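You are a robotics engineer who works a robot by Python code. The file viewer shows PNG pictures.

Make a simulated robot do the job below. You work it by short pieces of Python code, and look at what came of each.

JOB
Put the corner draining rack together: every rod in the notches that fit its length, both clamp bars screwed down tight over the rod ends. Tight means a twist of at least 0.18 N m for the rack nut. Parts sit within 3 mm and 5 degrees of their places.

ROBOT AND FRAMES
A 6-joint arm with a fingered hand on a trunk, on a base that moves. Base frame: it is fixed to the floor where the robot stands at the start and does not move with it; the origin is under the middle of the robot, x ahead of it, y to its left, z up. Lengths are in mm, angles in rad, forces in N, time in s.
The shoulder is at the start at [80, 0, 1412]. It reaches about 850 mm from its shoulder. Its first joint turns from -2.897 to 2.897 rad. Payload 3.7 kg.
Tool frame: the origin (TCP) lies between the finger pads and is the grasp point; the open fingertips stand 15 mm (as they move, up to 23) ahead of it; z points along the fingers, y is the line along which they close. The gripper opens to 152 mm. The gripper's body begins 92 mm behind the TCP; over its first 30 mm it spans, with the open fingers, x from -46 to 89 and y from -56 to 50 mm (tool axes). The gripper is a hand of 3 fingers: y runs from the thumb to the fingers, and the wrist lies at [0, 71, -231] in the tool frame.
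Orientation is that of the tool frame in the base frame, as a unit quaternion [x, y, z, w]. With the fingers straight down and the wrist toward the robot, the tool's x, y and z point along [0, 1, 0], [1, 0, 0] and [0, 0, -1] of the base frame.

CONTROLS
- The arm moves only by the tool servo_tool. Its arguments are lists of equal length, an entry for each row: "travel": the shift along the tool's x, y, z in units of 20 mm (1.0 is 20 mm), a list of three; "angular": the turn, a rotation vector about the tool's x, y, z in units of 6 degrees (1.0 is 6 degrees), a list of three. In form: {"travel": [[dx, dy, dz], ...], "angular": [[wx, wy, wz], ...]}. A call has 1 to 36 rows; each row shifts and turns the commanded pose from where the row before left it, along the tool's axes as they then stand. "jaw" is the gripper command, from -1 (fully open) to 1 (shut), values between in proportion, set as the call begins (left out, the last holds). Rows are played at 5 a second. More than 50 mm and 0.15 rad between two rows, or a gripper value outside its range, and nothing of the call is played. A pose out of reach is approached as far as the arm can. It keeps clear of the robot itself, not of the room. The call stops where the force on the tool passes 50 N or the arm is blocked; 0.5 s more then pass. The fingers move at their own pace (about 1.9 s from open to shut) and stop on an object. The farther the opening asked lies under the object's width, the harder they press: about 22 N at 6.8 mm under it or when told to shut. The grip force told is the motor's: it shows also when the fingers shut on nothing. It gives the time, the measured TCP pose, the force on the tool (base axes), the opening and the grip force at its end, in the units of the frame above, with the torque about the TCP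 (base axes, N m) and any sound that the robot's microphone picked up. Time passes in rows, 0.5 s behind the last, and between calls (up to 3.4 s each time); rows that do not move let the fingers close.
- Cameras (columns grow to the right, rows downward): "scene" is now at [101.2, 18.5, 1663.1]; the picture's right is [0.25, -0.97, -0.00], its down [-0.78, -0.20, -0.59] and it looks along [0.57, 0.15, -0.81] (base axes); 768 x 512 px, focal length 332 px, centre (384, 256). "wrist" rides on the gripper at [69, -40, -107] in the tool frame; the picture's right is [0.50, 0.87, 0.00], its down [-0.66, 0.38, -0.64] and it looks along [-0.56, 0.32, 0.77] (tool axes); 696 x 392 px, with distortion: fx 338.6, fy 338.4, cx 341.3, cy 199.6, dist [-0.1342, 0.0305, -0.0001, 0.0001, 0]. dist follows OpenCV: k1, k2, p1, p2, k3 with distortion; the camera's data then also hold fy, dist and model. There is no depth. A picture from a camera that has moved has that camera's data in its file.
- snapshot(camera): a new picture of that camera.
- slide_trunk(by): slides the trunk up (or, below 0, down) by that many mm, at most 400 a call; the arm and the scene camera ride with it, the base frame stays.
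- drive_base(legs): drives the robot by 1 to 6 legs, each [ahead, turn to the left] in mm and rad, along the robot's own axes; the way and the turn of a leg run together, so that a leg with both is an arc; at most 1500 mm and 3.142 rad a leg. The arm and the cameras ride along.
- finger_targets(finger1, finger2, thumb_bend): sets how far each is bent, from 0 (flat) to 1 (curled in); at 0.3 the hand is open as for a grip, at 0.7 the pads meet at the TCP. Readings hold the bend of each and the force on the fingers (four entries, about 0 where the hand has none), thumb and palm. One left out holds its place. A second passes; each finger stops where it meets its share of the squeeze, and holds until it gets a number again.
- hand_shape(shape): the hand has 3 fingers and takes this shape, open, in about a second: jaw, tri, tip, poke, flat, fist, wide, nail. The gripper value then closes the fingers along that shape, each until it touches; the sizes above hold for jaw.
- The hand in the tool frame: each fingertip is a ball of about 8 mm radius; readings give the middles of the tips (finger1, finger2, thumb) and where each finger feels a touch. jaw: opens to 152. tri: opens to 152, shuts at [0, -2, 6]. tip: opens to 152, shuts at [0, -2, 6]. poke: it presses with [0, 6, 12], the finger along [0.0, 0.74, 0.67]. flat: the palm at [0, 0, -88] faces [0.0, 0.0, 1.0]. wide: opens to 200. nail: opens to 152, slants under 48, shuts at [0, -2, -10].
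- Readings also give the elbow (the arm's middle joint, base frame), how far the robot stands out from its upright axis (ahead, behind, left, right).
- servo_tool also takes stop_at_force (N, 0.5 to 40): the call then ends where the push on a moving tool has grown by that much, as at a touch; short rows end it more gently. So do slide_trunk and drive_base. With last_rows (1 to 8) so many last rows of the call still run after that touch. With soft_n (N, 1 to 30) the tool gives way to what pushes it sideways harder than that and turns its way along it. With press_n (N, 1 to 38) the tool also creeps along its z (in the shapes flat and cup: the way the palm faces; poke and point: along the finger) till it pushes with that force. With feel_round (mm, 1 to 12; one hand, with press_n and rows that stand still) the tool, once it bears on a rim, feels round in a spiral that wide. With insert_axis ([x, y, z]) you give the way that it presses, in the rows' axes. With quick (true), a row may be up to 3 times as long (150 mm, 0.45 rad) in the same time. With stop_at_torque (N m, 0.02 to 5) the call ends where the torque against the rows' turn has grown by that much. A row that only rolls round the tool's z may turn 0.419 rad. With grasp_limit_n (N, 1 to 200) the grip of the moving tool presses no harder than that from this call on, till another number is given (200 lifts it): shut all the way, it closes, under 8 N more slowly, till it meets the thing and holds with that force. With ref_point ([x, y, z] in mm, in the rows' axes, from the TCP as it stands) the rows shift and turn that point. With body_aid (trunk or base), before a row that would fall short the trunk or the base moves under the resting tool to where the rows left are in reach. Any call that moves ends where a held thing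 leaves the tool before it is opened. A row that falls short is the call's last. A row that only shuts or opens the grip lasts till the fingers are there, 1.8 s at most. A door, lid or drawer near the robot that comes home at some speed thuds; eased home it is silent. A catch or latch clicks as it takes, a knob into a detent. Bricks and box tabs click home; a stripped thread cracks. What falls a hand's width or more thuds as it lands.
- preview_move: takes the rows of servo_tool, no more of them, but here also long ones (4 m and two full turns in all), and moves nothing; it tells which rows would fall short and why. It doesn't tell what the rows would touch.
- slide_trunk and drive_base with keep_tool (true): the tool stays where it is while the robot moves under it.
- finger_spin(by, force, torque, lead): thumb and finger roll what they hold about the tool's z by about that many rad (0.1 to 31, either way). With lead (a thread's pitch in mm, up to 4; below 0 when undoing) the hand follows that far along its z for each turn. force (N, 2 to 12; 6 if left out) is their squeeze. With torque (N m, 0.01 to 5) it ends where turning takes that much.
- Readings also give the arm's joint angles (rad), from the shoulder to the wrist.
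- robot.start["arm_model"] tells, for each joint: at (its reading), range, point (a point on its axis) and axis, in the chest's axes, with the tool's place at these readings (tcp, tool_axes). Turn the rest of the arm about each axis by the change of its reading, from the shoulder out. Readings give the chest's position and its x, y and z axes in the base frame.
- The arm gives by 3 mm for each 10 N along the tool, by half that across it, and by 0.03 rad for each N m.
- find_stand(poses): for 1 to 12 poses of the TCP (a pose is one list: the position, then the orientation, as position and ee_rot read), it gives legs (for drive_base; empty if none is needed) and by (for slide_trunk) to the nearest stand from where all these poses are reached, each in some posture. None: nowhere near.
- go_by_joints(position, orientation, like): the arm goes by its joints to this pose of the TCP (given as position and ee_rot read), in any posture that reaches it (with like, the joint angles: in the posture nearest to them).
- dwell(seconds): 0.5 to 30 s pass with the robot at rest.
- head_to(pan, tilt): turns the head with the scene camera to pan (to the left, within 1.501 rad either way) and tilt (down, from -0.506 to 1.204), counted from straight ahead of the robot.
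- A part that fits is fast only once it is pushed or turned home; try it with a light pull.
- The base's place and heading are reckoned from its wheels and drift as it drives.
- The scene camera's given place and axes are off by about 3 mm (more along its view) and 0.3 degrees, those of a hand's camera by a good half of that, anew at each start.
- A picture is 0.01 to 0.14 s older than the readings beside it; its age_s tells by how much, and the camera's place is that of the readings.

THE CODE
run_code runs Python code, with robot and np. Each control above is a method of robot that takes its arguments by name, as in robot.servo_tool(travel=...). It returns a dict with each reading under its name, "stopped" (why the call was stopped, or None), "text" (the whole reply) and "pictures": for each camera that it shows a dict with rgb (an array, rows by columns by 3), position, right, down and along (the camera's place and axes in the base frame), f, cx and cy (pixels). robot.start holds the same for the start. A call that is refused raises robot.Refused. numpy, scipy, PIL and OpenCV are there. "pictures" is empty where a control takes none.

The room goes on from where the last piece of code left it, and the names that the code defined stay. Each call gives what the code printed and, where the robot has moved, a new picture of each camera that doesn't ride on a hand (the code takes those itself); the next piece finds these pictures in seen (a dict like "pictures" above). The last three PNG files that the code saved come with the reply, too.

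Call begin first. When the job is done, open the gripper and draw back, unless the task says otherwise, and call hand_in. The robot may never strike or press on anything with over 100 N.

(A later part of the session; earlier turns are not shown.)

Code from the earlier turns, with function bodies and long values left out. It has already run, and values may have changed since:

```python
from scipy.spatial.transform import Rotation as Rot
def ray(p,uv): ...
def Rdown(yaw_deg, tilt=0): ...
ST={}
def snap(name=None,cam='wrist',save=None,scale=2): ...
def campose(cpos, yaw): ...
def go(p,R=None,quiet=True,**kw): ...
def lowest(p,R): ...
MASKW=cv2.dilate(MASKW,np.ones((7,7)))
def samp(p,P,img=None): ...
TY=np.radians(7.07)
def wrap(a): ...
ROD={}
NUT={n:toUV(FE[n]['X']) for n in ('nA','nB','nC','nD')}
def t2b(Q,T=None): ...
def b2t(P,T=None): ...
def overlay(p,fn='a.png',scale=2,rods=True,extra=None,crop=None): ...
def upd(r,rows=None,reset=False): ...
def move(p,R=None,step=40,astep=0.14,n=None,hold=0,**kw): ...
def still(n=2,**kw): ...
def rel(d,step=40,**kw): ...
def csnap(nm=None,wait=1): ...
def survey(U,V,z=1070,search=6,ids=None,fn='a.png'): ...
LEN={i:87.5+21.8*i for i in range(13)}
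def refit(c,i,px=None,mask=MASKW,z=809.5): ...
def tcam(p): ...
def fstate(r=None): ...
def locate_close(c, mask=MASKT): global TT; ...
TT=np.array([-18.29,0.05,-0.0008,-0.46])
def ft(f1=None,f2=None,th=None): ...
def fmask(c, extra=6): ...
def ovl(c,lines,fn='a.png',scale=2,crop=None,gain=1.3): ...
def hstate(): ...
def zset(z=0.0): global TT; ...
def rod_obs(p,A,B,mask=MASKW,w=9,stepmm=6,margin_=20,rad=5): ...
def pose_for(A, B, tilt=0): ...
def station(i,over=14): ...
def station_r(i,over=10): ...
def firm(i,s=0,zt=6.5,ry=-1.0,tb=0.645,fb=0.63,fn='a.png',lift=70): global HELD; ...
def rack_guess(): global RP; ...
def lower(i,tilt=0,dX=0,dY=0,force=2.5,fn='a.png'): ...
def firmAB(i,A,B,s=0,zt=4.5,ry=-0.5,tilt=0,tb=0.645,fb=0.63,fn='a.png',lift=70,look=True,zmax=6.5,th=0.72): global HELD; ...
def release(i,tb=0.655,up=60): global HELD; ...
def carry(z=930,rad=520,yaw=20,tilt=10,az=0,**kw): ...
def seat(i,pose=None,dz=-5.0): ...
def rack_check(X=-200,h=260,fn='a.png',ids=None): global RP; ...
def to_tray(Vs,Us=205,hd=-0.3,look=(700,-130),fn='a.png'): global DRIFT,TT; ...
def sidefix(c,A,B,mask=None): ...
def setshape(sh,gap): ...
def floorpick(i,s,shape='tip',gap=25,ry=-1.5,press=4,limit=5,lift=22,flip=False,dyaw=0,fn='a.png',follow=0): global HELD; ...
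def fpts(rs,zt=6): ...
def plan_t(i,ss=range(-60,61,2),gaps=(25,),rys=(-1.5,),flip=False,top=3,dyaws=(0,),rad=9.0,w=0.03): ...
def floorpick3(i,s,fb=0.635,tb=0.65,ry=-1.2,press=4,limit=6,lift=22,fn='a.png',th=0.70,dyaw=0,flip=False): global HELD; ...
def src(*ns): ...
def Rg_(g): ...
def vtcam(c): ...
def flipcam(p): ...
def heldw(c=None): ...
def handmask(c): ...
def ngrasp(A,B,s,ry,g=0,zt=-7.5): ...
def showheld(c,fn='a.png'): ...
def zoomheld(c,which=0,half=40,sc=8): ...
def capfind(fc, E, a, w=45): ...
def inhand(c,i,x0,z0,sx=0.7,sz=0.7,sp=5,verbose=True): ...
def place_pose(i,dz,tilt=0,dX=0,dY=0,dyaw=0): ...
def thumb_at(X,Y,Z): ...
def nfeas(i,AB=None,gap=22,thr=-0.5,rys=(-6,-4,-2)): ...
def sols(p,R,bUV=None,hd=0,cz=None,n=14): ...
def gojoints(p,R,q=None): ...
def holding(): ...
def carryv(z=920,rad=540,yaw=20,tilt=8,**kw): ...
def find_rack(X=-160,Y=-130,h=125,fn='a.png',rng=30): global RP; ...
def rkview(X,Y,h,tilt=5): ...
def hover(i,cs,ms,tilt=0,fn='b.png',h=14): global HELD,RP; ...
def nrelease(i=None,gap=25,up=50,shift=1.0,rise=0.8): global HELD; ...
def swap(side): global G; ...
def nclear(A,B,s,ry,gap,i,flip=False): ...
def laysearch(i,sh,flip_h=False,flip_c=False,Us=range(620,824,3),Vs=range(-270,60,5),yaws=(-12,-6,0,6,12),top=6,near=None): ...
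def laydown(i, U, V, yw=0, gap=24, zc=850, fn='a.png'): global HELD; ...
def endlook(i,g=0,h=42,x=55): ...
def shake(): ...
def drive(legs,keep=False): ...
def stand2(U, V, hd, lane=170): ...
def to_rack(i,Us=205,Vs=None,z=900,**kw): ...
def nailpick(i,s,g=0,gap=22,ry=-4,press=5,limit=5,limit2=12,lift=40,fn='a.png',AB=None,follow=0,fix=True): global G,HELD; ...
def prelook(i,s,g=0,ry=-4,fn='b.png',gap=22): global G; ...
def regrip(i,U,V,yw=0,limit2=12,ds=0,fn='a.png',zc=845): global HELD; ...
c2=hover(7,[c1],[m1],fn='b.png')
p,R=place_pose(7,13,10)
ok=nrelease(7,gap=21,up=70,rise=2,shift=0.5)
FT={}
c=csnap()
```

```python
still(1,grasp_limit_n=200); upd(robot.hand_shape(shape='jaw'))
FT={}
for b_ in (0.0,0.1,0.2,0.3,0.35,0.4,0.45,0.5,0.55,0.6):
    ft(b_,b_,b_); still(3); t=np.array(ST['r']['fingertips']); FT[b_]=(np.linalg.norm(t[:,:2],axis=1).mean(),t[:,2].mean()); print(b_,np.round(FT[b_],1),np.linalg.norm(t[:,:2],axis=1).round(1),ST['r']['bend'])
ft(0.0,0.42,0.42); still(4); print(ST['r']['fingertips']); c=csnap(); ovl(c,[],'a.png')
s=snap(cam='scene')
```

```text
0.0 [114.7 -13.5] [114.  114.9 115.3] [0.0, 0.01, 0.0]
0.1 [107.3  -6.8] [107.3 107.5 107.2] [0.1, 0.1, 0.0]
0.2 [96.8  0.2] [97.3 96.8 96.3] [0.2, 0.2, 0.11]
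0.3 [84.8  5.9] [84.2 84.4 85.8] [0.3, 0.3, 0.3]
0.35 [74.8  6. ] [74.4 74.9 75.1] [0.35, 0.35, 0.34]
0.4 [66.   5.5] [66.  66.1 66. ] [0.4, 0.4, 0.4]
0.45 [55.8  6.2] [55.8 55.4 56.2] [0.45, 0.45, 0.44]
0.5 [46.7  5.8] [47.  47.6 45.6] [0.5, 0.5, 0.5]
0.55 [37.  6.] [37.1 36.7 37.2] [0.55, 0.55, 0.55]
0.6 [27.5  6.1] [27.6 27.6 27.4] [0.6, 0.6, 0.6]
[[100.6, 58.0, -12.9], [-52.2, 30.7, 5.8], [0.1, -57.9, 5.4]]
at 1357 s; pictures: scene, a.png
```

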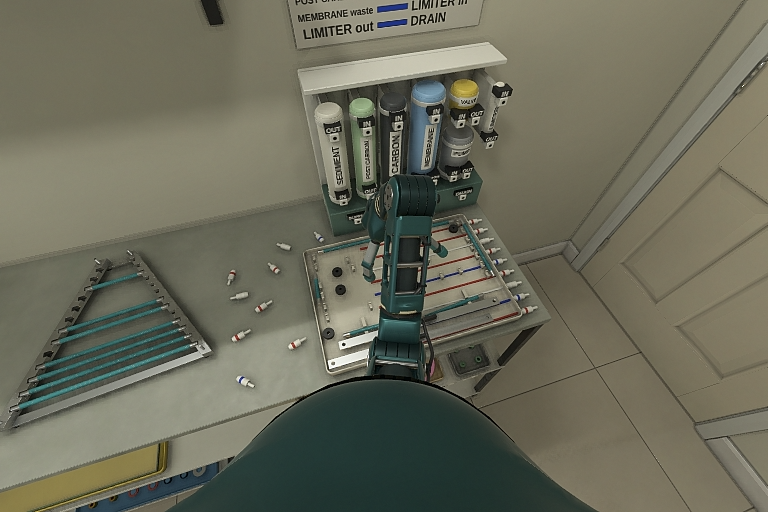

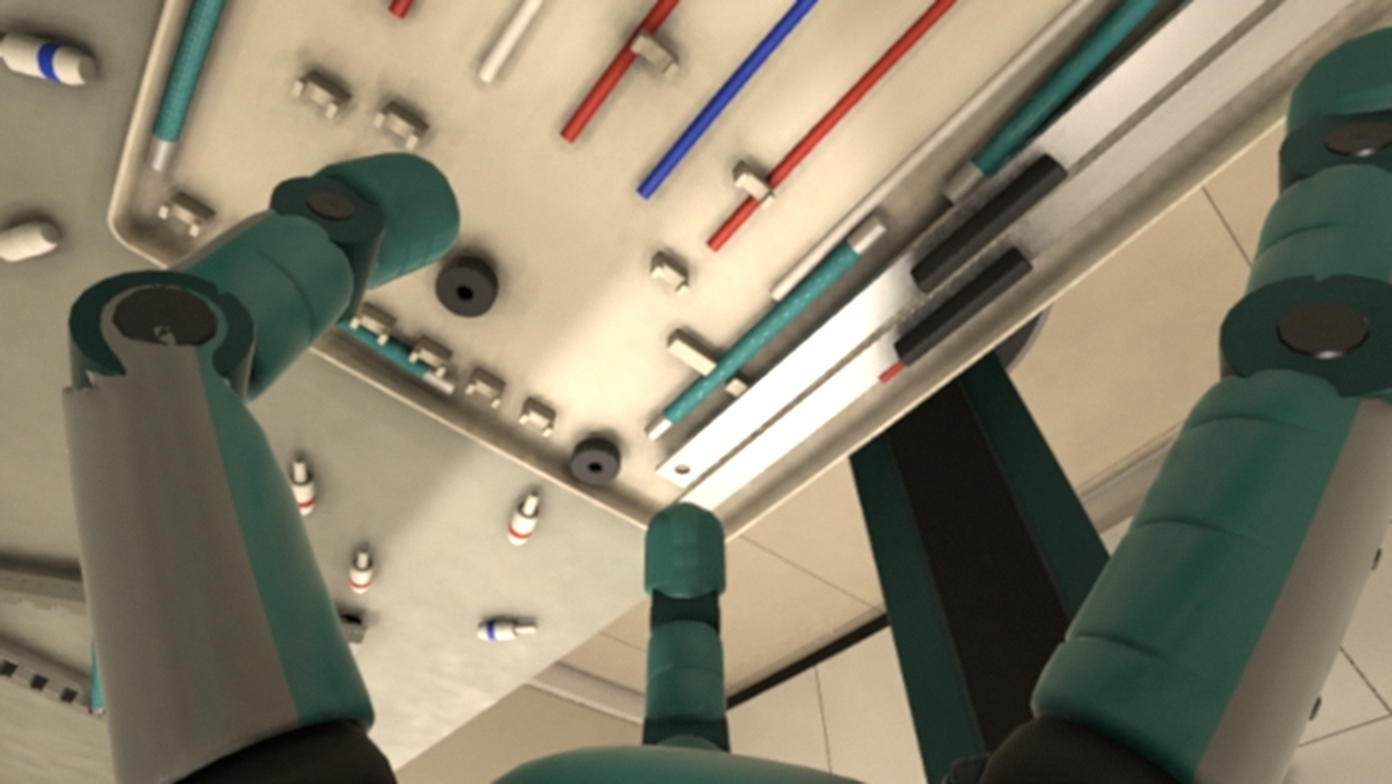

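```python
tc=tcam(c)
def hit(px,n,off):
    d=ray(tc,np.array(px)/2.); d=d[1] if isinstance(d,tuple) else d
    t=(off-tc['position']@n)/(d@n); return tc['position']+t*d
for px in ((330,205),(165,315)): print('thumb hub',hit(px,np.array([1.,0,0]),8.5).round(1))
n=np.array([0.5,-0.866,0]); e=np.array([0.866,0.5,0])
for px in ((1357,138),(1325,330)): P=hit(px,n,8.5); print('f1 hub',round(P@e,1),P[2].round(1))
for px in ((458,210),(410,153),(370,155),(440,255)): print('thumb outline',hit(px,np.array([1.,0,0]),0).round(1))
```

```text
thumb hub [  8.5 -65.3 -15.1]
thumb hub [  8.5 -70.5 -48.7]
f1 hub 100.9 -31.3
f1 hub 78.6 -57.3
thumb outline [  0.  -50.3  14.9]
thumb outline [  0.  -64.6  27.9]
thumb outline [  0.  -70.2  19.8]
thumb outline [  0.  -48.9  -2.2]
at 1357 s; pictures: none, as the robot has not moved
```

```python
upd(robot.hand_shape(shape='wide'))
p,R=campose(t2b([730,108,1005]),7); print(lowest(p,R)); go(p,R); c=csnap(wait=2); locate_close(c,MASKW)
refit(c,0); overlay(c,'a.png',scale=4,crop=(230,30,470,330))
for px in ((341,60),(341,200)):
    pass
def crossec(c,U,V0,V1,z):
    Vs=np.arange(V0,V1,0.5); col,_=samp(c,np.array([t2b([U,v,z]) for v in Vs])); return list(zip(Vs,col.mean(1).round().astype(int)))
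print(crossec(c,680,112,128,822))
```

```text
799.8137239986925
close fix 10 [0.84 0.85 0.   0.19]
rod 0 [793.9 103.1 809.5] [706.9 109.1 809.5] moved [0.8 0.1 0. ] [0.9 0.1 0. ] L 87.2 16 1 1 9.6
[(np.float64(112.0), array([115, 103,  84])), (np.float64(112.5), array([110,  98,  80])), (np.float64(113.0), array([105,  94,  76])), (np.float64(113.5), array([98, 87, 70])), (np.float64(114.0), array([91, 82, 65])), (np.float64(114.5), array([86, 77, 61])), (np.float64(115.0), array([80, 71, 56])), (np.float64(115.5), array([74, 64, 50])), (np.float64(116.0), array([67, 58, 45])), (np.float64(116.5), array([63, 54, 42])), (np.float64(117.0), array([62, 53, 41])), (np.float64(117.5), array([63, 55, 42])), (np.float64(118.0), array([66, 58, 44])), (np.float64(118.5), array([69, 61, 45])), (np.float64(119.0), array([75, 65, 48])), (np.float64(119.5), array([85, 74, 56])), (np.float64(120.0), array([103,  90,  70])), (np.float64(120.5), array([126, 112,  89])), (np.float64(121.0), array([148, 133, 108])), (np.float64(121.5), array([169, 152, 127])), (np.float64(122.0), array([179, 163, 138])), (np.float64(122.5), array([170, 154, 131])), (np.float64(123.0), array([141, 127, 107])), (np.float64(123.5), array([112, 101,  84])), (np.float64(124.0), array([98, 89, 74])), (np.float64(124.5), array([95, 88, 73])), (np.float64(125.0), array([95, 88, 74])), (np.float64(125.5), array([96, 89, 74])), (np.float64(126.0), array([97, 89, 75])), (np.float64(126.5), array([98, 90, 75])), (np.float64(127.0), array([101,  94,  79])), (np.float64(127.5), array([102,  94,  79]))]
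at 1361 s; pictures: scene, a.png
```

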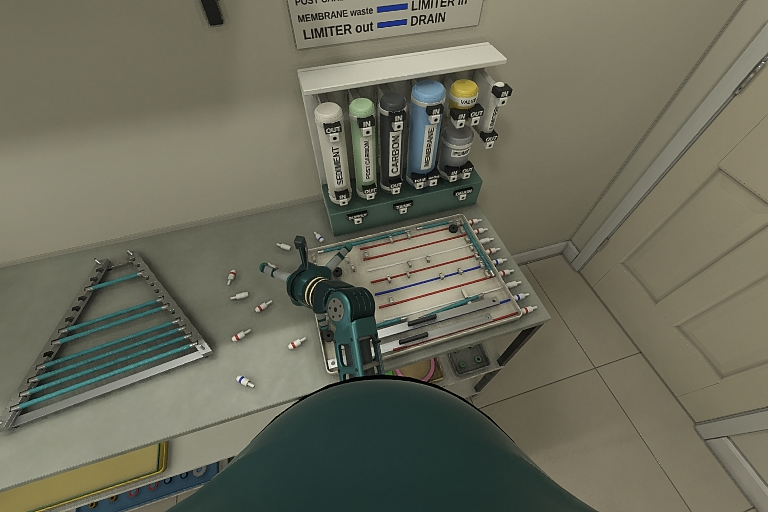

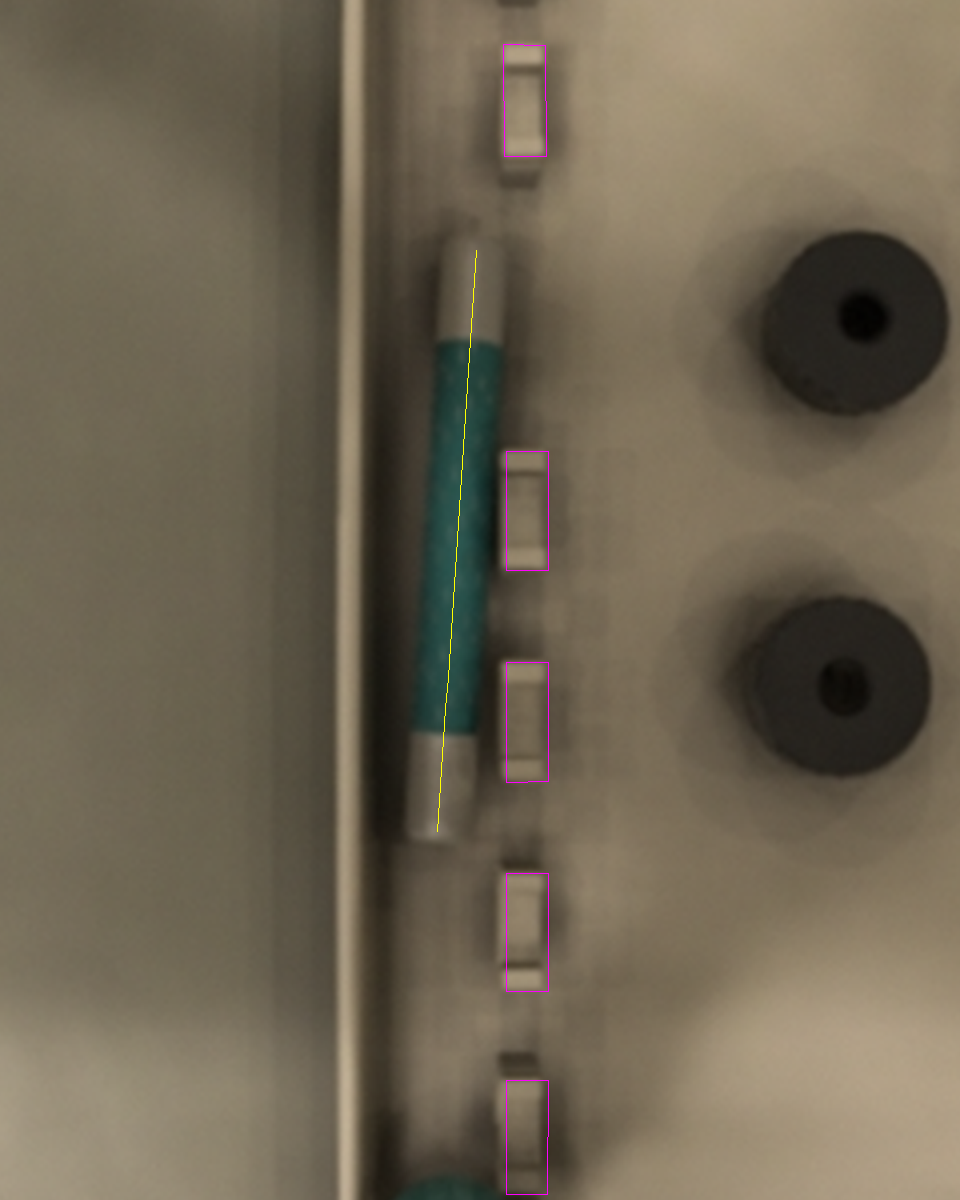

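```python
fstate(); print([b2t(ST['p']+ST['R']@t).round() for t in np.array(ST['r']['fingertips'])])
rel([0,0,60],step=10); c=survey(660,60,z=1080,fn=None)
overlay(c,'a.png',extra=[[t2b(X+[13*np.cos(a),13*np.sin(a),0]) for a in np.linspace(0,6.3,20)] for X in NUT.values()])
```

```text
z 877.0 F [-0.34, -0.8, 5.78] T [-0.18, 0.48, 0.05] gap 199.9 ff 0.0 [0.1, 5.3, 0.1, 0.1, 0.0, 0.0] [[95.6, 55.8, -8.5], [-95.3, 54.3, -9.0], [-0.2, -107.4, -10.7]] [None, [-102.3, 59.4, -4.7], None]  []
[array([774.,  12., 919.]), array([648., 109., 814.]), array([772., 201., 920.])]
tray 15 / 15 [-1.629913e+02 -1.545970e+01  4.800000e-03 -6.262000e-01] res px 0.19
at 1365 s; pictures: scene, a.png
```

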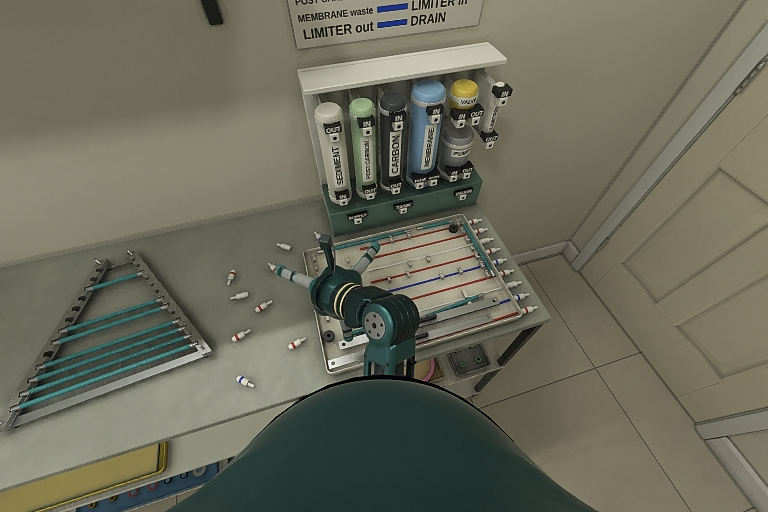

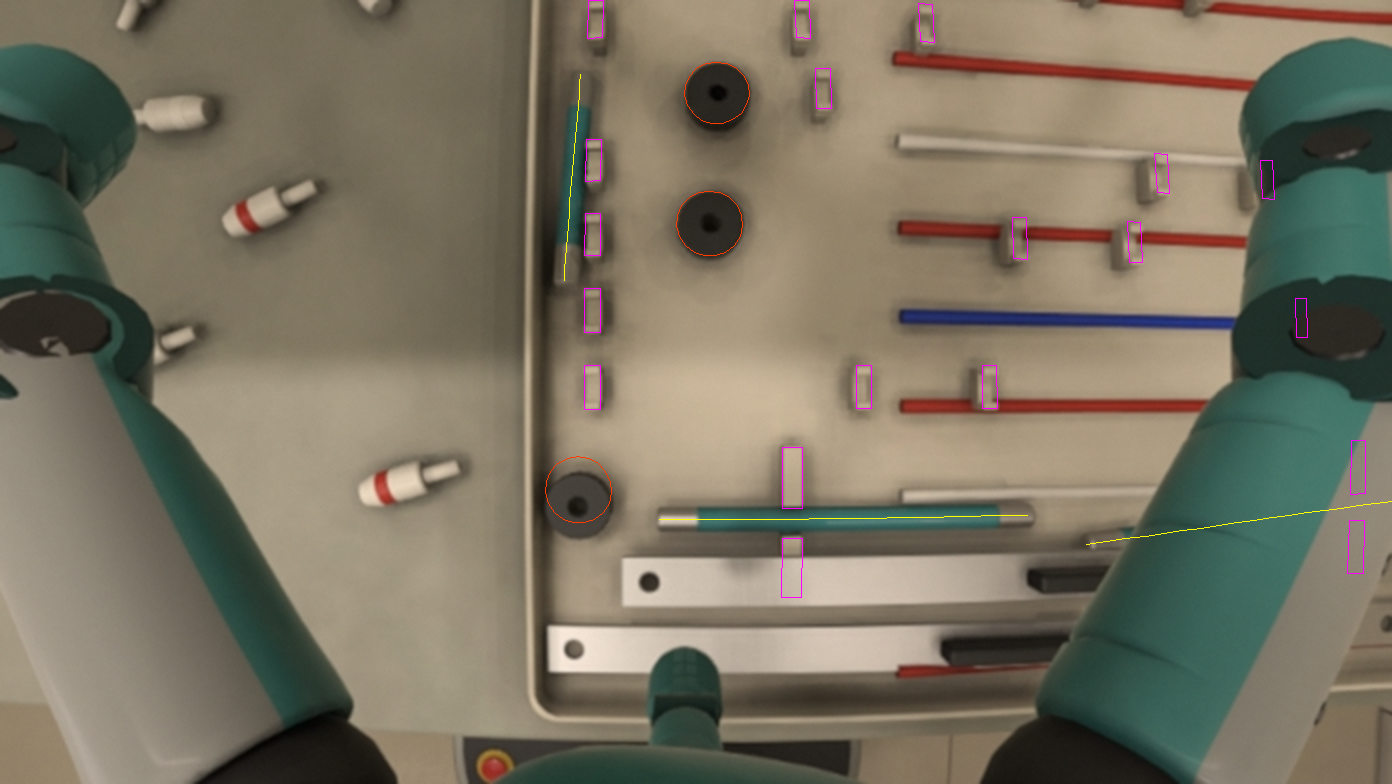

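```python
NUT['nC']=np.array([617.5,102.5,NUT['nC'][2]])
_go=go
def go(p,R=None,low=False,**kw):
    R=ST['R'] if R is None else R
    tips=np.array(ST['r']['fingertips']); zmin=(np.array(p)+tips@R.T)[:,2].min()
    far=np.linalg.norm((np.array(p)-ST['p'])[:2])>25 or np.linalg.norm(Rot.from_matrix(ST['R'].T@R).as_rotvec())>0.3
    if far and zmin<836 and not low: raise RuntimeError('fingertip would end at z=%.0f'%zmin)
    return _go(p,R,**kw)
def tipsT(): return np.array([b2t(ST['p']+ST['R']@t) for t in np.array(ST['r']['fingertips'])])
def pinchpose(Pa,Pb,ia=2,ib=1,tips=None,tilt=0):
    # upright tool pose that puts the middle between tips ia, ib on the middle of Pa, Pb (table frame), tip ia toward Pa
    tips=np.array(ST['r']['fingertips']) if tips is None else tips
    Pa,Pb=t2b(np.array(Pa,float)),t2b(np.array(Pb,float)); a=(Pa-Pb); a/=np.linalg.norm(a); n=np.cross([0,0,-1.],a); n/=np.linalg.norm(n); W=np.stack([a,n,np.cross(a,n)],1)
    e={0:np.array([0.866,0.5,0]),1:np.array([-0.866,0.5,0]),2:np.array([0,-1.,0])}
    t=(tips[ia]-tips[ib])*[1,1,0]; t/=np.linalg.norm(t); T=np.stack([t,np.cross([0,0,1.],t),[0,0,1.]],1)
    R=W@Rot.from_rotvec([np.radians(tilt),0,0]).as_matrix()@T.T
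    return (Pa+Pb)/2-R@(tips[ia]+tips[ib])/2,R
def thumbdir(R): return round(float(np.degrees(wrap(np.arctan2(-R[1,1],-R[0,1])-TY-TT[2]))))
tp=np.array([[100,58,-13.5],[-54.7,31.6,6],[0,-63.2,6]])
p,R=pinchpose([805,109.5,813.6],[695.5,109.5,813.6],tips=tp); print(thumbdir(R),sols(p,R))
for C in ((680,45),(660,-150),(790,-90)):
  for ang in (-45,-30,45,60,75,90):
    a=np.array([np.cos(np.radians(ang)),np.sin(np.radians(ang)),0]); Cc=np.r_[C,813.6]
    p,R=pinchpose(Cc+a*52,Cc-a*52,tips=tp); print(C,ang,thumbdir(R),[(s[0][6],s[1]) for s in sols(p,R,n=8)])
```

```text
30 [([-0.22, 0.36, 0.0, 1.6, 0.38, -1.37, 2.58], 0.43)]
(680, 45) -45 -15 []
(680, 45) -30 0 [(2.98, 0.02)]
(680, 45) 45 75 [(1.79, 0.14)]
(680, 45) 60 90 [(1.59, 0.02)]
(680, 45) 75 105 []
(680, 45) 90 120 []
(660, -150) -45 -15 [(2.76, 0.24)]
(660, -150) -30 0 [(2.5, 0.51)]
(660, -150) 45 75 [(1.35, 0.02)]
(660, -150) 60 90 []
(660, -150) 75 105 []
(660, -150) 90 120 []
(790, -90) -45 -15 []
(790, -90) -30 0 [(2.7, 0.3)]
(790, -90) 45 75 []
(790, -90) 60 90 []
(790, -90) 75 105 []
(790, -90) 90 120 []
at 1365 s; pictures: none, as the robot has not moved
```

```python
def r2b(r):
    bs=sorted(FT); return float(np.interp(r,[FT[b][0] for b in bs][::-1],bs[::-1])) if r>27.5 else 0.7-(r-8)/190
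go(t2b([720,60,930]),Rdown(np.degrees(TY)+30,0))
b_=r2b((LEN[0]+16+7)/3**.5); ft(0.0,b_,b_); still(6); tp=np.array(ST['r']['fingertips']); print(b_,tp,np.linalg.norm(tp[1]-tp[2]))
Uc=(ROD[0][0][0]+ROD[0][1][0])/2
p,R=pinchpose([Uc+55,109.3,813.6],[Uc-55,109.3,813.6]); go(p+[0,0,60],R); go(p+[0,0,22],R,step=15); c=csnap(wait=2); locate_close(c,fmask(c)); overlay(c,'a.png'); print(tipsT().round(1))
```

```text
0.4108948839941208 [[ 99.1  56.1 -12.5]
 [-54.9  32.    5.7]
 [  0.1 -66.5   5.7]] 112.81511423563776
close fix 4 [-0.56  0.87  0.   -0.4 ]
[[748.1 -38.1 854.1]
 [693.9 107.9 835.3]
 [800.  104.7 835.8]]
at 1372 s; pictures: scene, a.png
```

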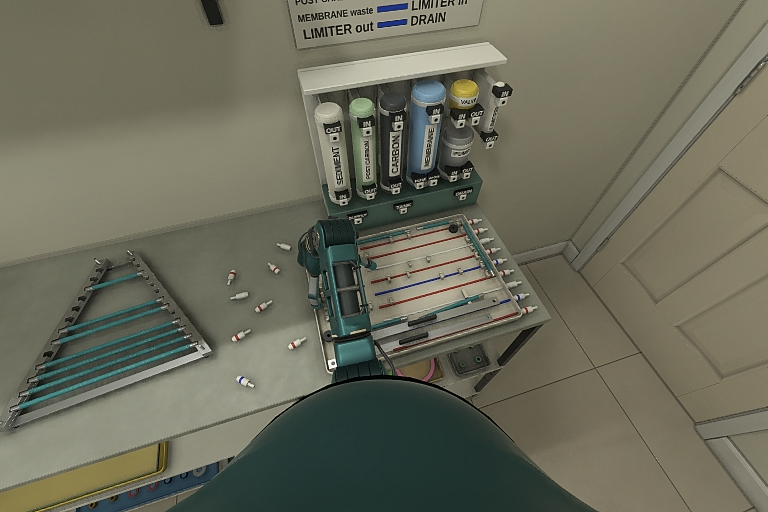

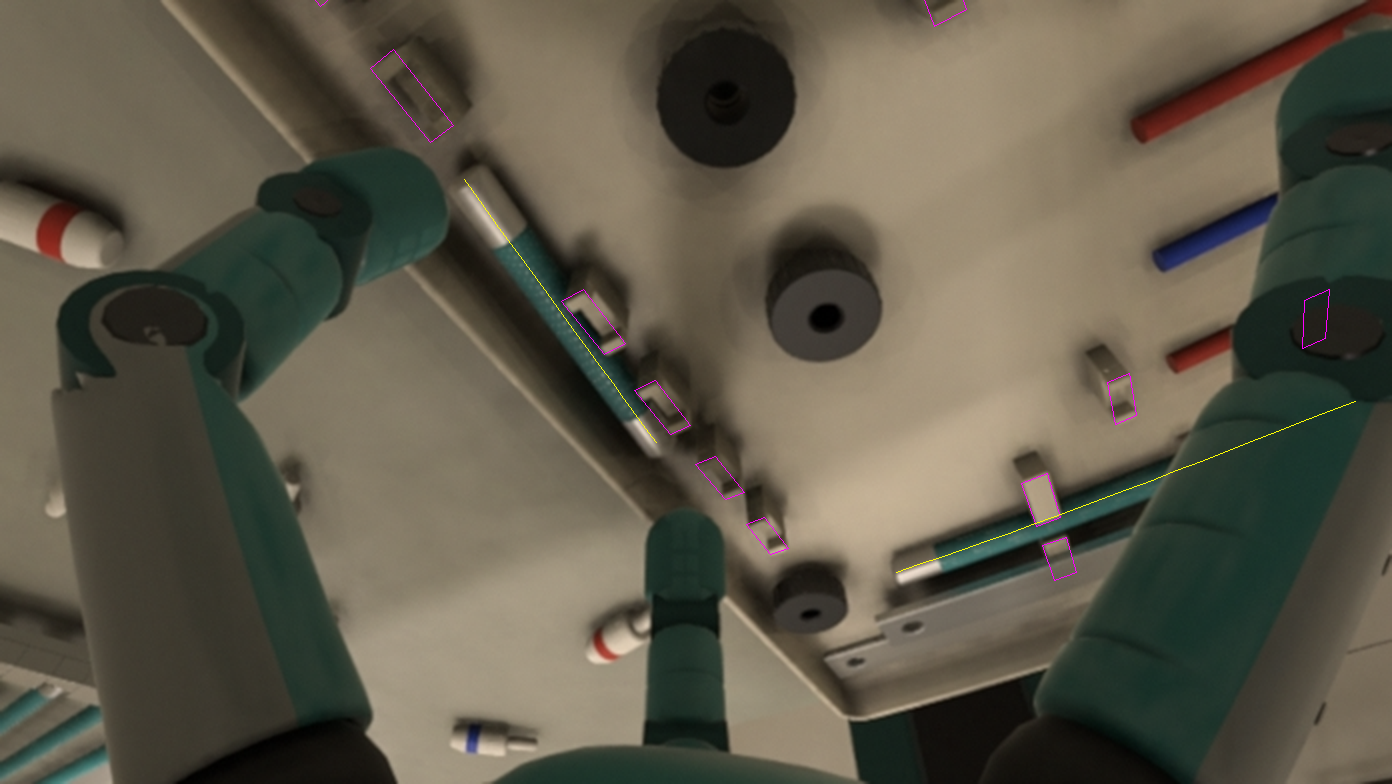

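```python
def settle(n=6):
    t0=np.array(ST['r']['fingertips'])
    for k in range(n):
        still(3); t=np.array(ST['r']['fingertips'])
        if np.abs(t-t0).max()<0.3: break
        t0=t
    return t
def setr(r1=None,r2=None,rt=None,tol=1.0):
    want=[r1,r2,rt]; cmd=[None if r is None else r2b(r) for r in want]
    for it in range(3):
        ft(*cmd); t=settle(); r=np.linalg.norm(t[:,:2],axis=1)
        e=[0 if w is None or w>100 else r[k]-w for k,w in enumerate(want)]
        if max(abs(x) for x in e)<tol: break
        cmd=[None if c_ is None else float(np.clip(c_+e[k]/190,0,1)) for k,c_ in enumerate(cmd)]
    print('tips',t.tolist(),'r',r.round(1),np.round([c_ or 0 for c_ in cmd],3)); return t
tp=setr(None,63.8,63.8,tol=1.3)
p,R=pinchpose([Uc+55,109.3,813.6],[Uc-55,109.3,813.6]); move(p+[0,0,18],R,hold=2); print(tipsT().round(1))
move(p+[0,0,-3],R,step=1.5,stop_at_force=2.5); still(2); fstate(); print(tipsT().round(1)); c=csnap(wait=0); overlay(c,'a.png')
```

```text
tips [[99.1, 56.1, -12.5], [-56.0, 32.2, 5.5], [0.2, -61.3, 4.6]] r [113.9  64.6  61.3] [0.    0.412 0.388]
[[755.3 -36.  848.5]
 [696.3 109.4 830.7]
 [805.3 109.1 831.6]]
z 820.8 F [0.14, -0.9, 1.24] T [0.08, 0.25, 0.11] gap 140.0 ff 1.1 [0.0, 3.6, 0.1, 0.0, 0.0, 0.0] [[99.1, 56.1, -12.5], [-55.1, 31.6, 8.5], [0.3, -61.4, 5.2]] [None, [-58.8, 35.3, 17.4], None]  []
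[[755.  -36.6 832.7]
 [697.1 108.6 812.5]
 [805.4 108.5 815.6]]
at 1383 s; pictures: scene, a.png
```

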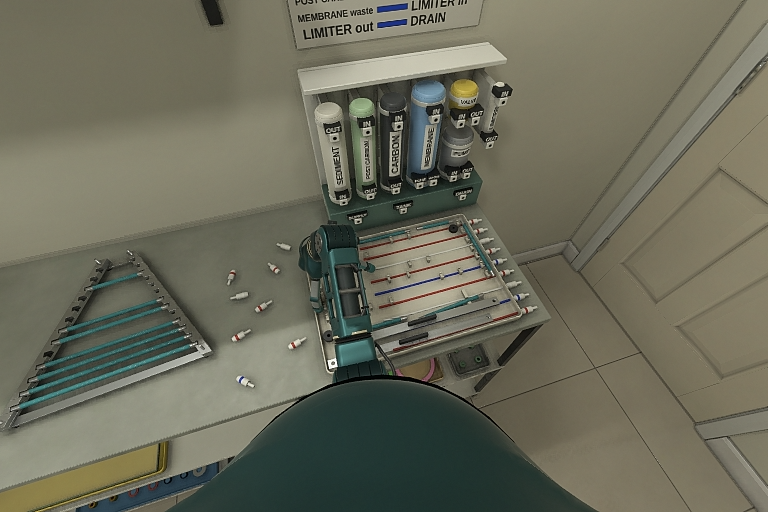

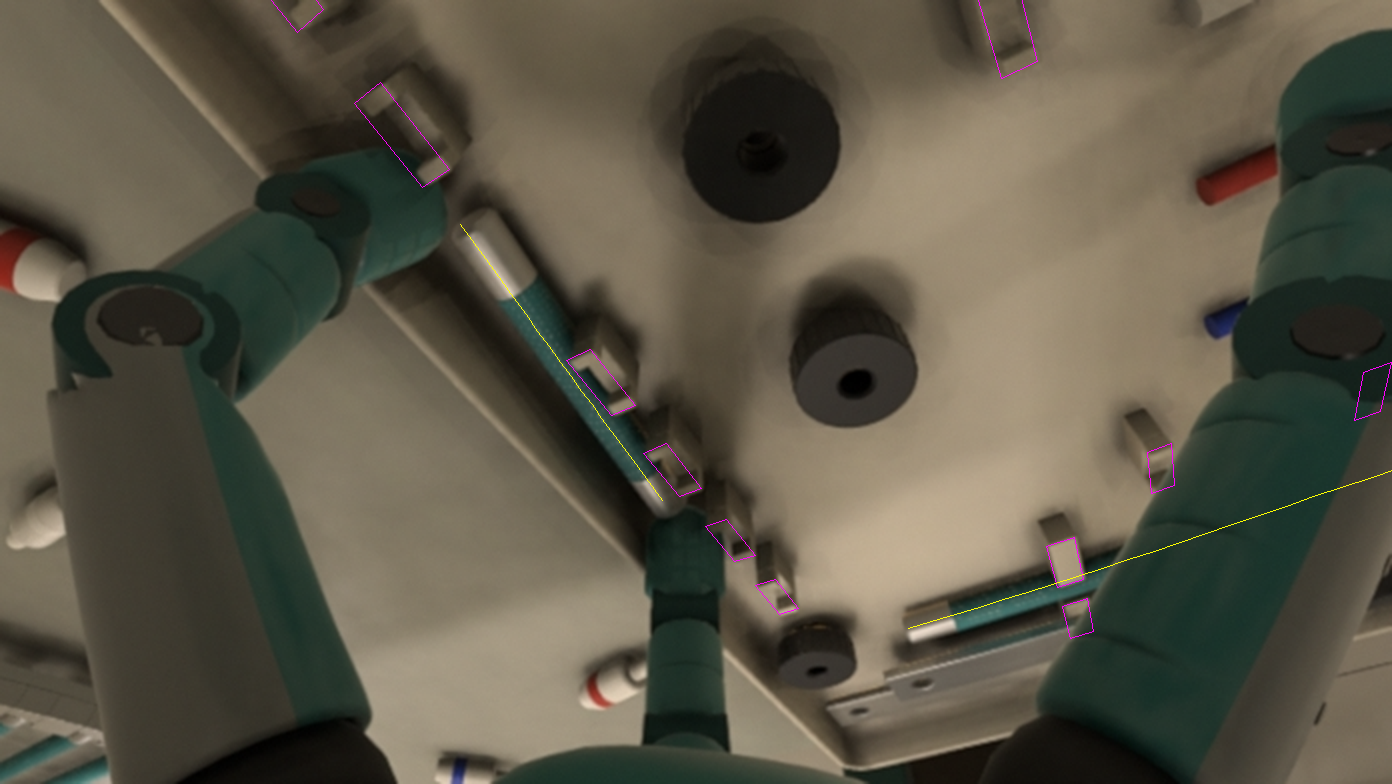

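```python
EUb=t2b([1,0,0])-t2b([0,0,0]); EVb=t2b([0,1,0])-t2b([0,0,0])
def relT(du,dv,dz,**kw):
    e0=t2b(np.zeros(3)); return rel(t2b(np.array([du,dv,dz],float))-e0,**kw)
relT(0,0,1.0); relT(-20,0,0,step=1.5,stop_at_force=3); still(2); fstate(); print(tipsT().round(1)); c=csnap(wait=0); refit(c,0,px=None,mask=fmask(c,0)) if False else None; overlay(c,'a.png')
```

```text
z 820.4 F [-0.09, -0.67, 0.45] T [-0.05, 0.0, 0.02] gap 138.6 ff 0.5 [0.0, 0.1, 0.0, 0.0, 0.1, 0.1] [[99.1, 56.1, -12.5], [-56.2, 31.6, 6.3], [-0.5, -59.1, 4.1]] None  []
[[753.  -36.3 832.6]
 [694.8 109.8 814.2]
 [801.2 108.2 816.3]]
at 1385 s; pictures: scene, a.png
```

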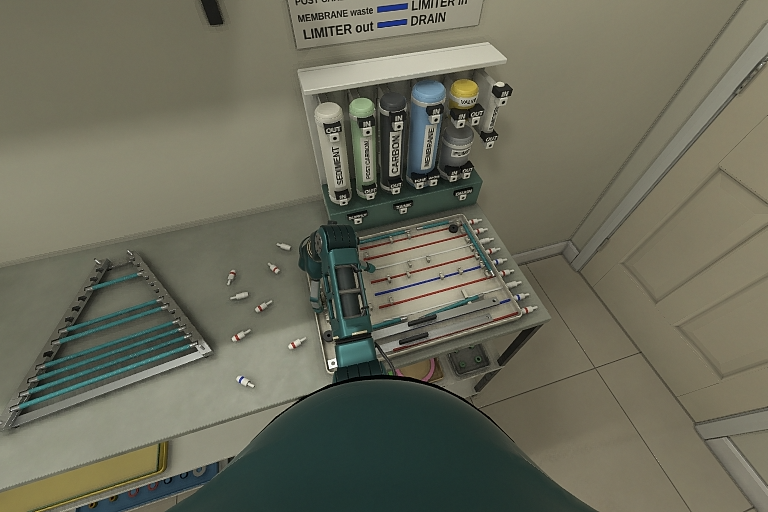

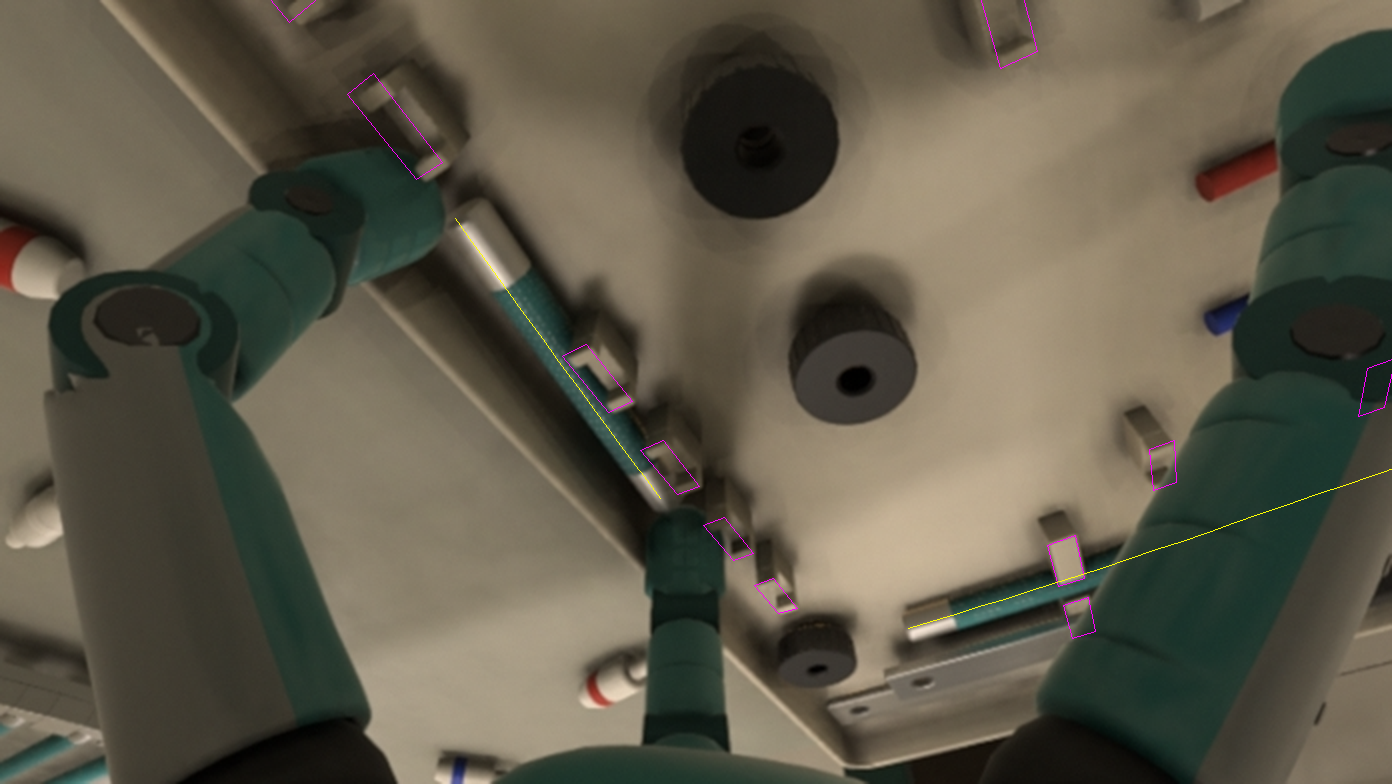

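```python
def pinchpose(Pa,Pb,ia=2,ib=1,tips=None,tilt=0):
    tips=np.array(ST['r']['fingertips']) if tips is None else tips
    Pa,Pb=t2b(np.array(Pa,float)),t2b(np.array(Pb,float)); a=(Pa-Pb); a/=np.linalg.norm(a); n=np.cross([0,0,-1.],a); n/=np.linalg.norm(n); W=np.stack([a,n,np.cross(a,n)],1)
    t=(tips[ia]-tips[ib]); t/=np.linalg.norm(t); m=np.cross([0,0,1.],t); m/=np.linalg.norm(m); T=np.stack([t,m,np.cross(t,m)],1)
    R=W@Rot.from_rotvec([np.radians(tilt),0,0]).as_matrix()@T.T
    return (Pa+Pb)/2-R@(tips[ia]+tips[ib])/2,R
settle(); print(ST['r']['fingertips'])
p,R=pinchpose([749+55,109,814.6],[749-55,109,814.6]); move(p,R,n=3,hold=2); fstate()
p,R=pinchpose([731+55,108,814.6],[731-55,108,814.6]); move(p,R,step=1.5,stop_at_force=4); print(ST['r']['stopped']); still(2); fstate(); print(tipsT().round(1)); c=csnap(wait=0); overlay(c,'a.png')
```

```text
[[99.1, 56.1, -12.5], [-56.2, 31.7, 5.9], [-0.6, -60.5, 4.7]]
z 819.9 F [-0.05, -0.16, -0.19] T [-0.02, 0.02, 0.01] gap 140.2 ff 0.1 [0.1, 0.0, 0.0, 0.1, 0.0, 0.0] [[99.1, 56.1, -12.5], [-56.2, 31.7, 5.9], [-0.4, -61.7, 4.4]] None  []
None
z 820.0 F [-0.28, 0.2, -0.09] T [0.0, 0.03, -0.03] gap 139.4 ff 0.1 [0.0, 0.0, 0.0, 0.0, 0.0, 0.0] [[99.1, 56.1, -12.5], [-56.2, 31.7, 5.9], [-0.5, -60.3, 3.4]] None  []
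[[736.5 -37.5 832.5]
 [677.3 108.2 814.9]
 [784.8 107.7 815.9]]
at 1396 s; pictures: scene, a.png
```

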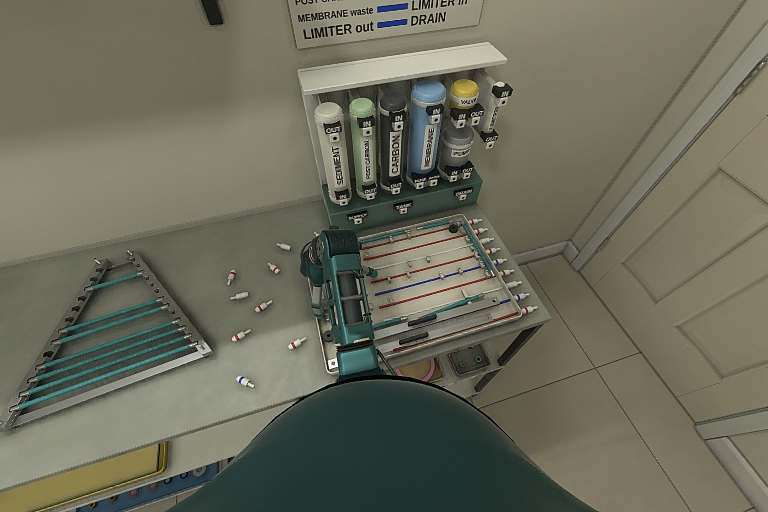

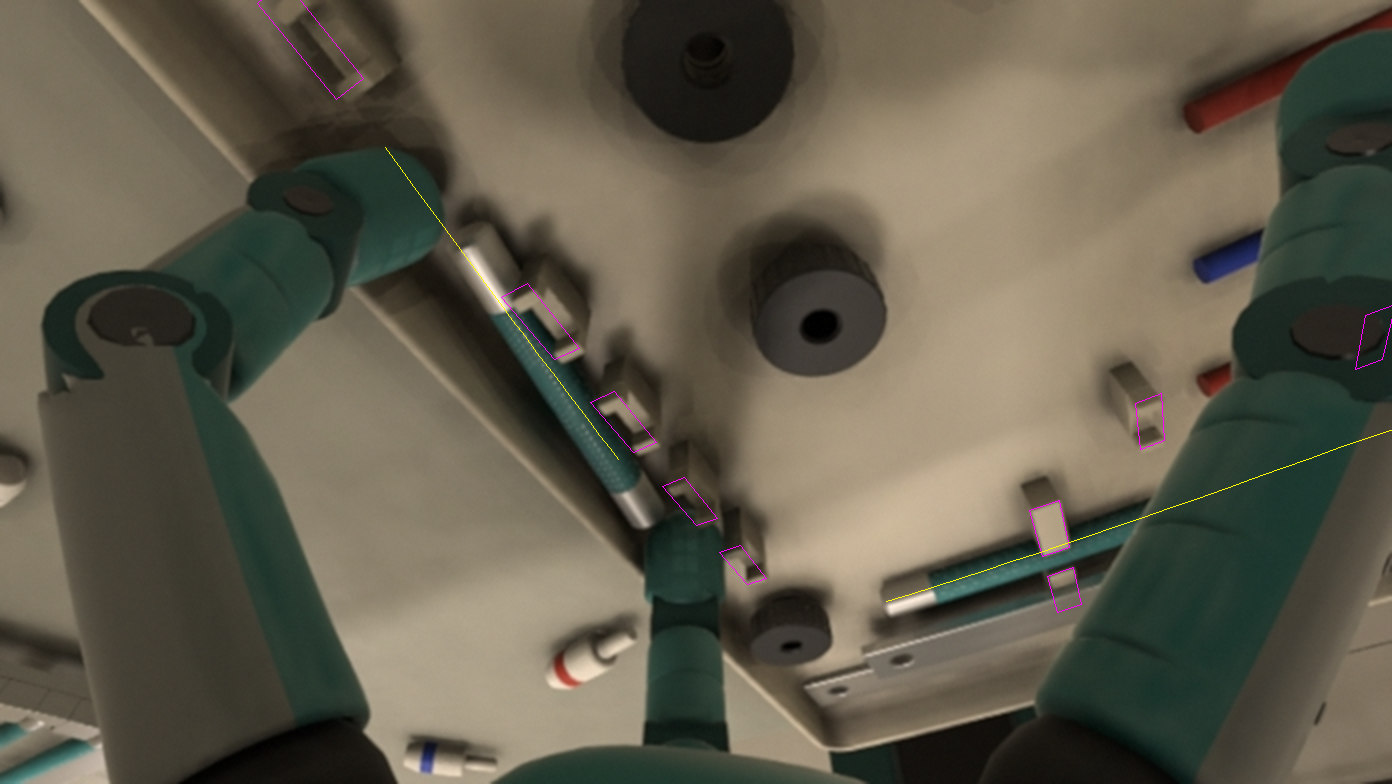

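```python
refit(c,0,px=((468,233),(648,520)),mask=np.zeros((392,696),np.uint8)); locate_close(c,fmask(c)); refit(c,0,mask=np.zeros((392,696),np.uint8)); print(tipsT().round(1))
tl=[[ST['p']+ST['R']@(np.array(t)+8*np.array([np.cos(a),np.sin(a),0])) for a in np.linspace(0,6.3,24)] for t in ST['r']['fingertips'][1:]]
overlay(c,'a.png',scale=4,crop=(100,0,450,330),extra=tl)
```

```text
rod 0 [772.2 103.7 809.5] [686.  113.3 809.5] moved [-21.7   0.5   0. ] [-20.9   4.2   0. ] L 86.8 10 1 1 9.5
close fix 2 [0. 0. 0. 0.]
rod 0 [772.2 103.6 809.5] [686.  113.3 809.5] moved [-0. -0.  0.] [-0. -0.  0.] L 86.8 10 1 1 9.5
[[736.7 -37.5 832.5]
 [677.3 108.2 814.9]
 [784.9 107.8 815.9]]
at 1396 s; pictures: a.png
```

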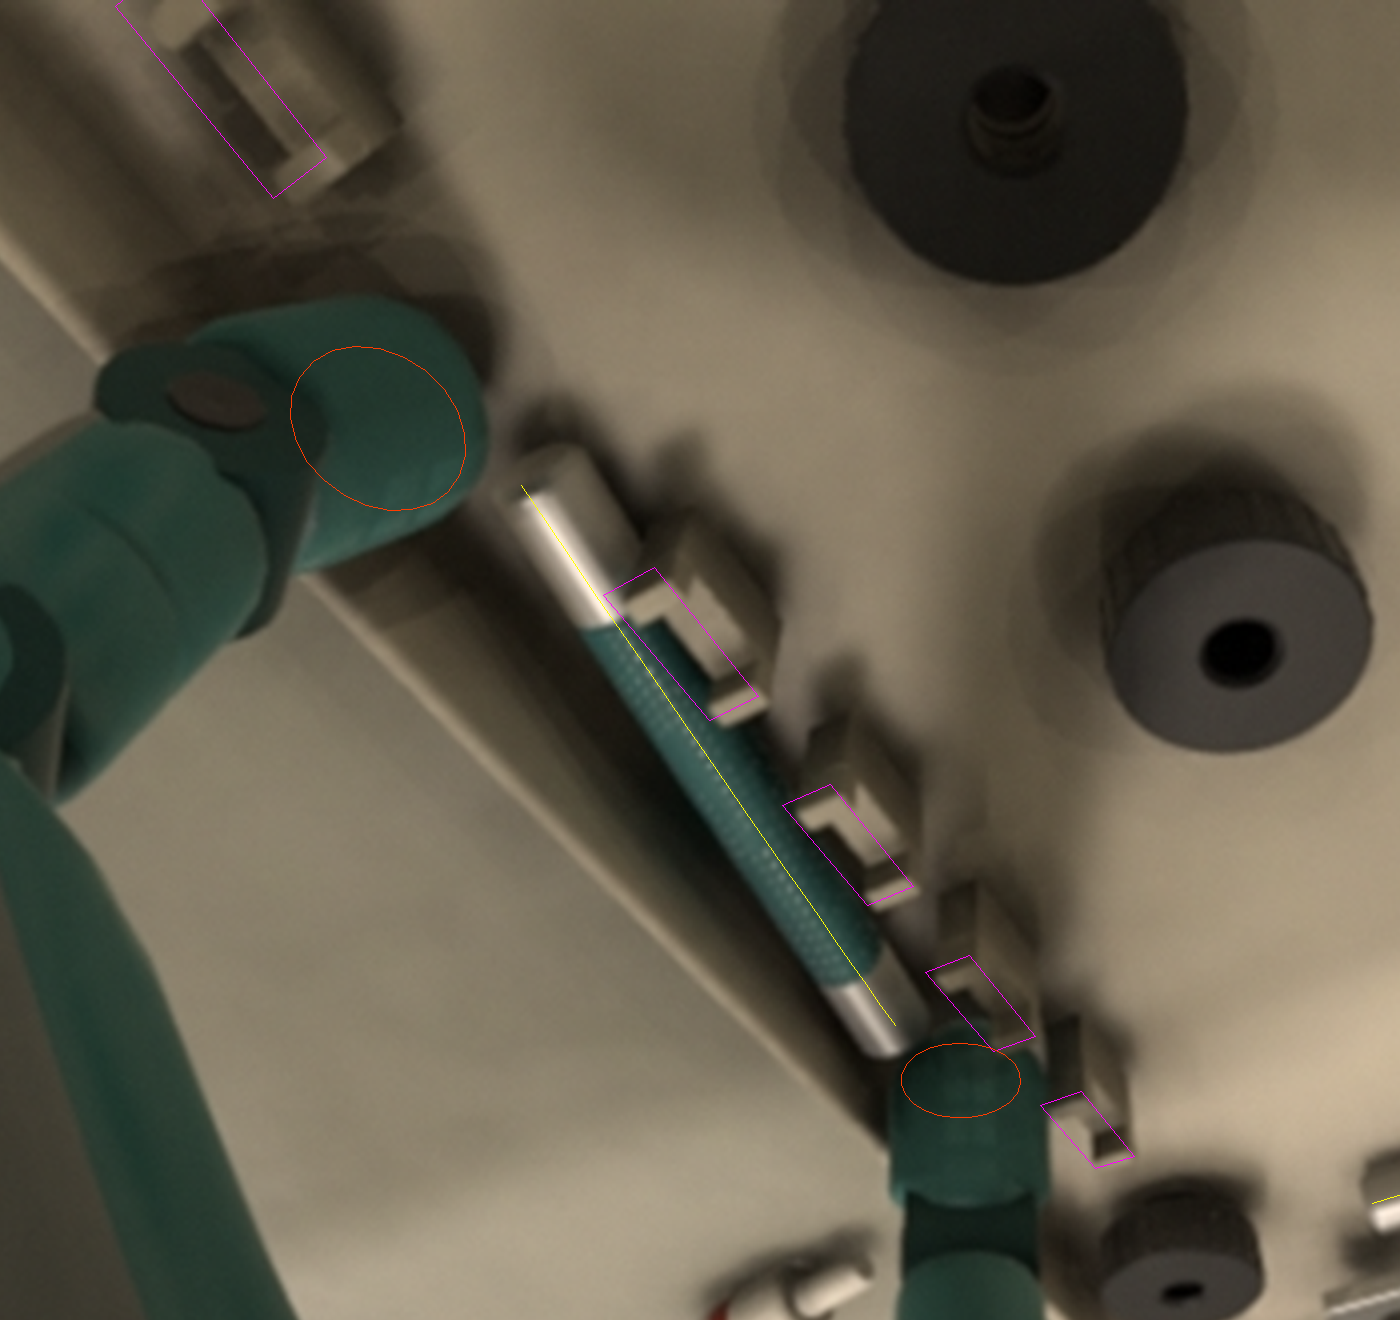

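```python
settle()
p,R=pinchpose([784.5,105.3,814.6],[676.5,110.8,814.6]); move(p,R,n=4,hold=2); fstate(); print(tipsT().round(1))
still(6,press_n=3); fstate(); print(tipsT().round(1))
still(1,grasp_limit_n=5); ft(th=0.50); still(8); fstate(); print(tipsT().round(1))
c=csnap(wait=0); overlay(c,'b.png')
rel([0,0,8],step=2,hold=2); fstate(); c=csnap(wait=0); overlay(c,'a.png')
```

```text
z 820.3 F [0.91, -1.79, 0.31] T [0.01, 0.05, 0.11] gap 140.5 ff 1.9 [0.1, 2.7, 0.0, 0.0, 0.0, 0.0] [[99.1, 56.1, -12.5], [-57.0, 32.9, 6.8], [-0.2, -62.1, 5.2]] [None, [-66.2, 31.2, -2.0], None]  []
[[727.7 -38.2 832.9]
 [674.9 110.6 813.9]
 [785.4 105.  814.7]]
z 819.0 F [0.4, -2.93, 2.89] T [0.15, -0.19, 0.18] gap 141.0 ff 3.0 [0.1, 2.5, 0.1, 0.0, 3.5, 0.0] [[99.1, 56.1, -12.5], [-55.8, 31.8, 6.0], [-0.2, -62.1, 5.2]] [None, [-65.4, 29.7, -1.9], [2.2, -65.7, 14.4]]  []
[[728.4 -38.4 831.4]
 [676.2 109.6 813.6]
 [785.2 105.1 813.4]]
z 819.8 F [1.34, -2.2, 1.96] T [0.06, -0.01, 0.09] gap 132.5 ff 4.6 [0.0, 4.6, 0.0, 0.1, 5.2, 0.1] [[99.1, 56.1, -12.5], [-56.6, 33.3, 5.1], [0.1, -51.0, 5.3]] [None, [-59.7, 27.9, 6.0], [-3.2, -46.9, 6.8]]  []
[[729.  -39.7 832.2]
 [674.6 108.1 815.3]
 [775.8  98.4 814.2]]
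z 826.0 F [-0.1, 0.31, 0.71] T [0.01, -0.05, 0.03] gap 126.5 ff 1.1 [0.0, 0.9, 0.1, 0.1, 1.1, 0.0] [[99.1, 56.1, -12.5], [-56.6, 33.3, 5.1], [0.2, -42.6, 4.9]] [None, [-62.7, 29.9, 5.9], [-3.9, -38.8, 9.0]] stopped in row 6: the held thing left the tool; the commanded pose is now the measured one ['stopped in row 6: the held thing left the tool; the commanded pose is now the measured one']
at 1407 s; pictures: scene, b.png, a.png
```

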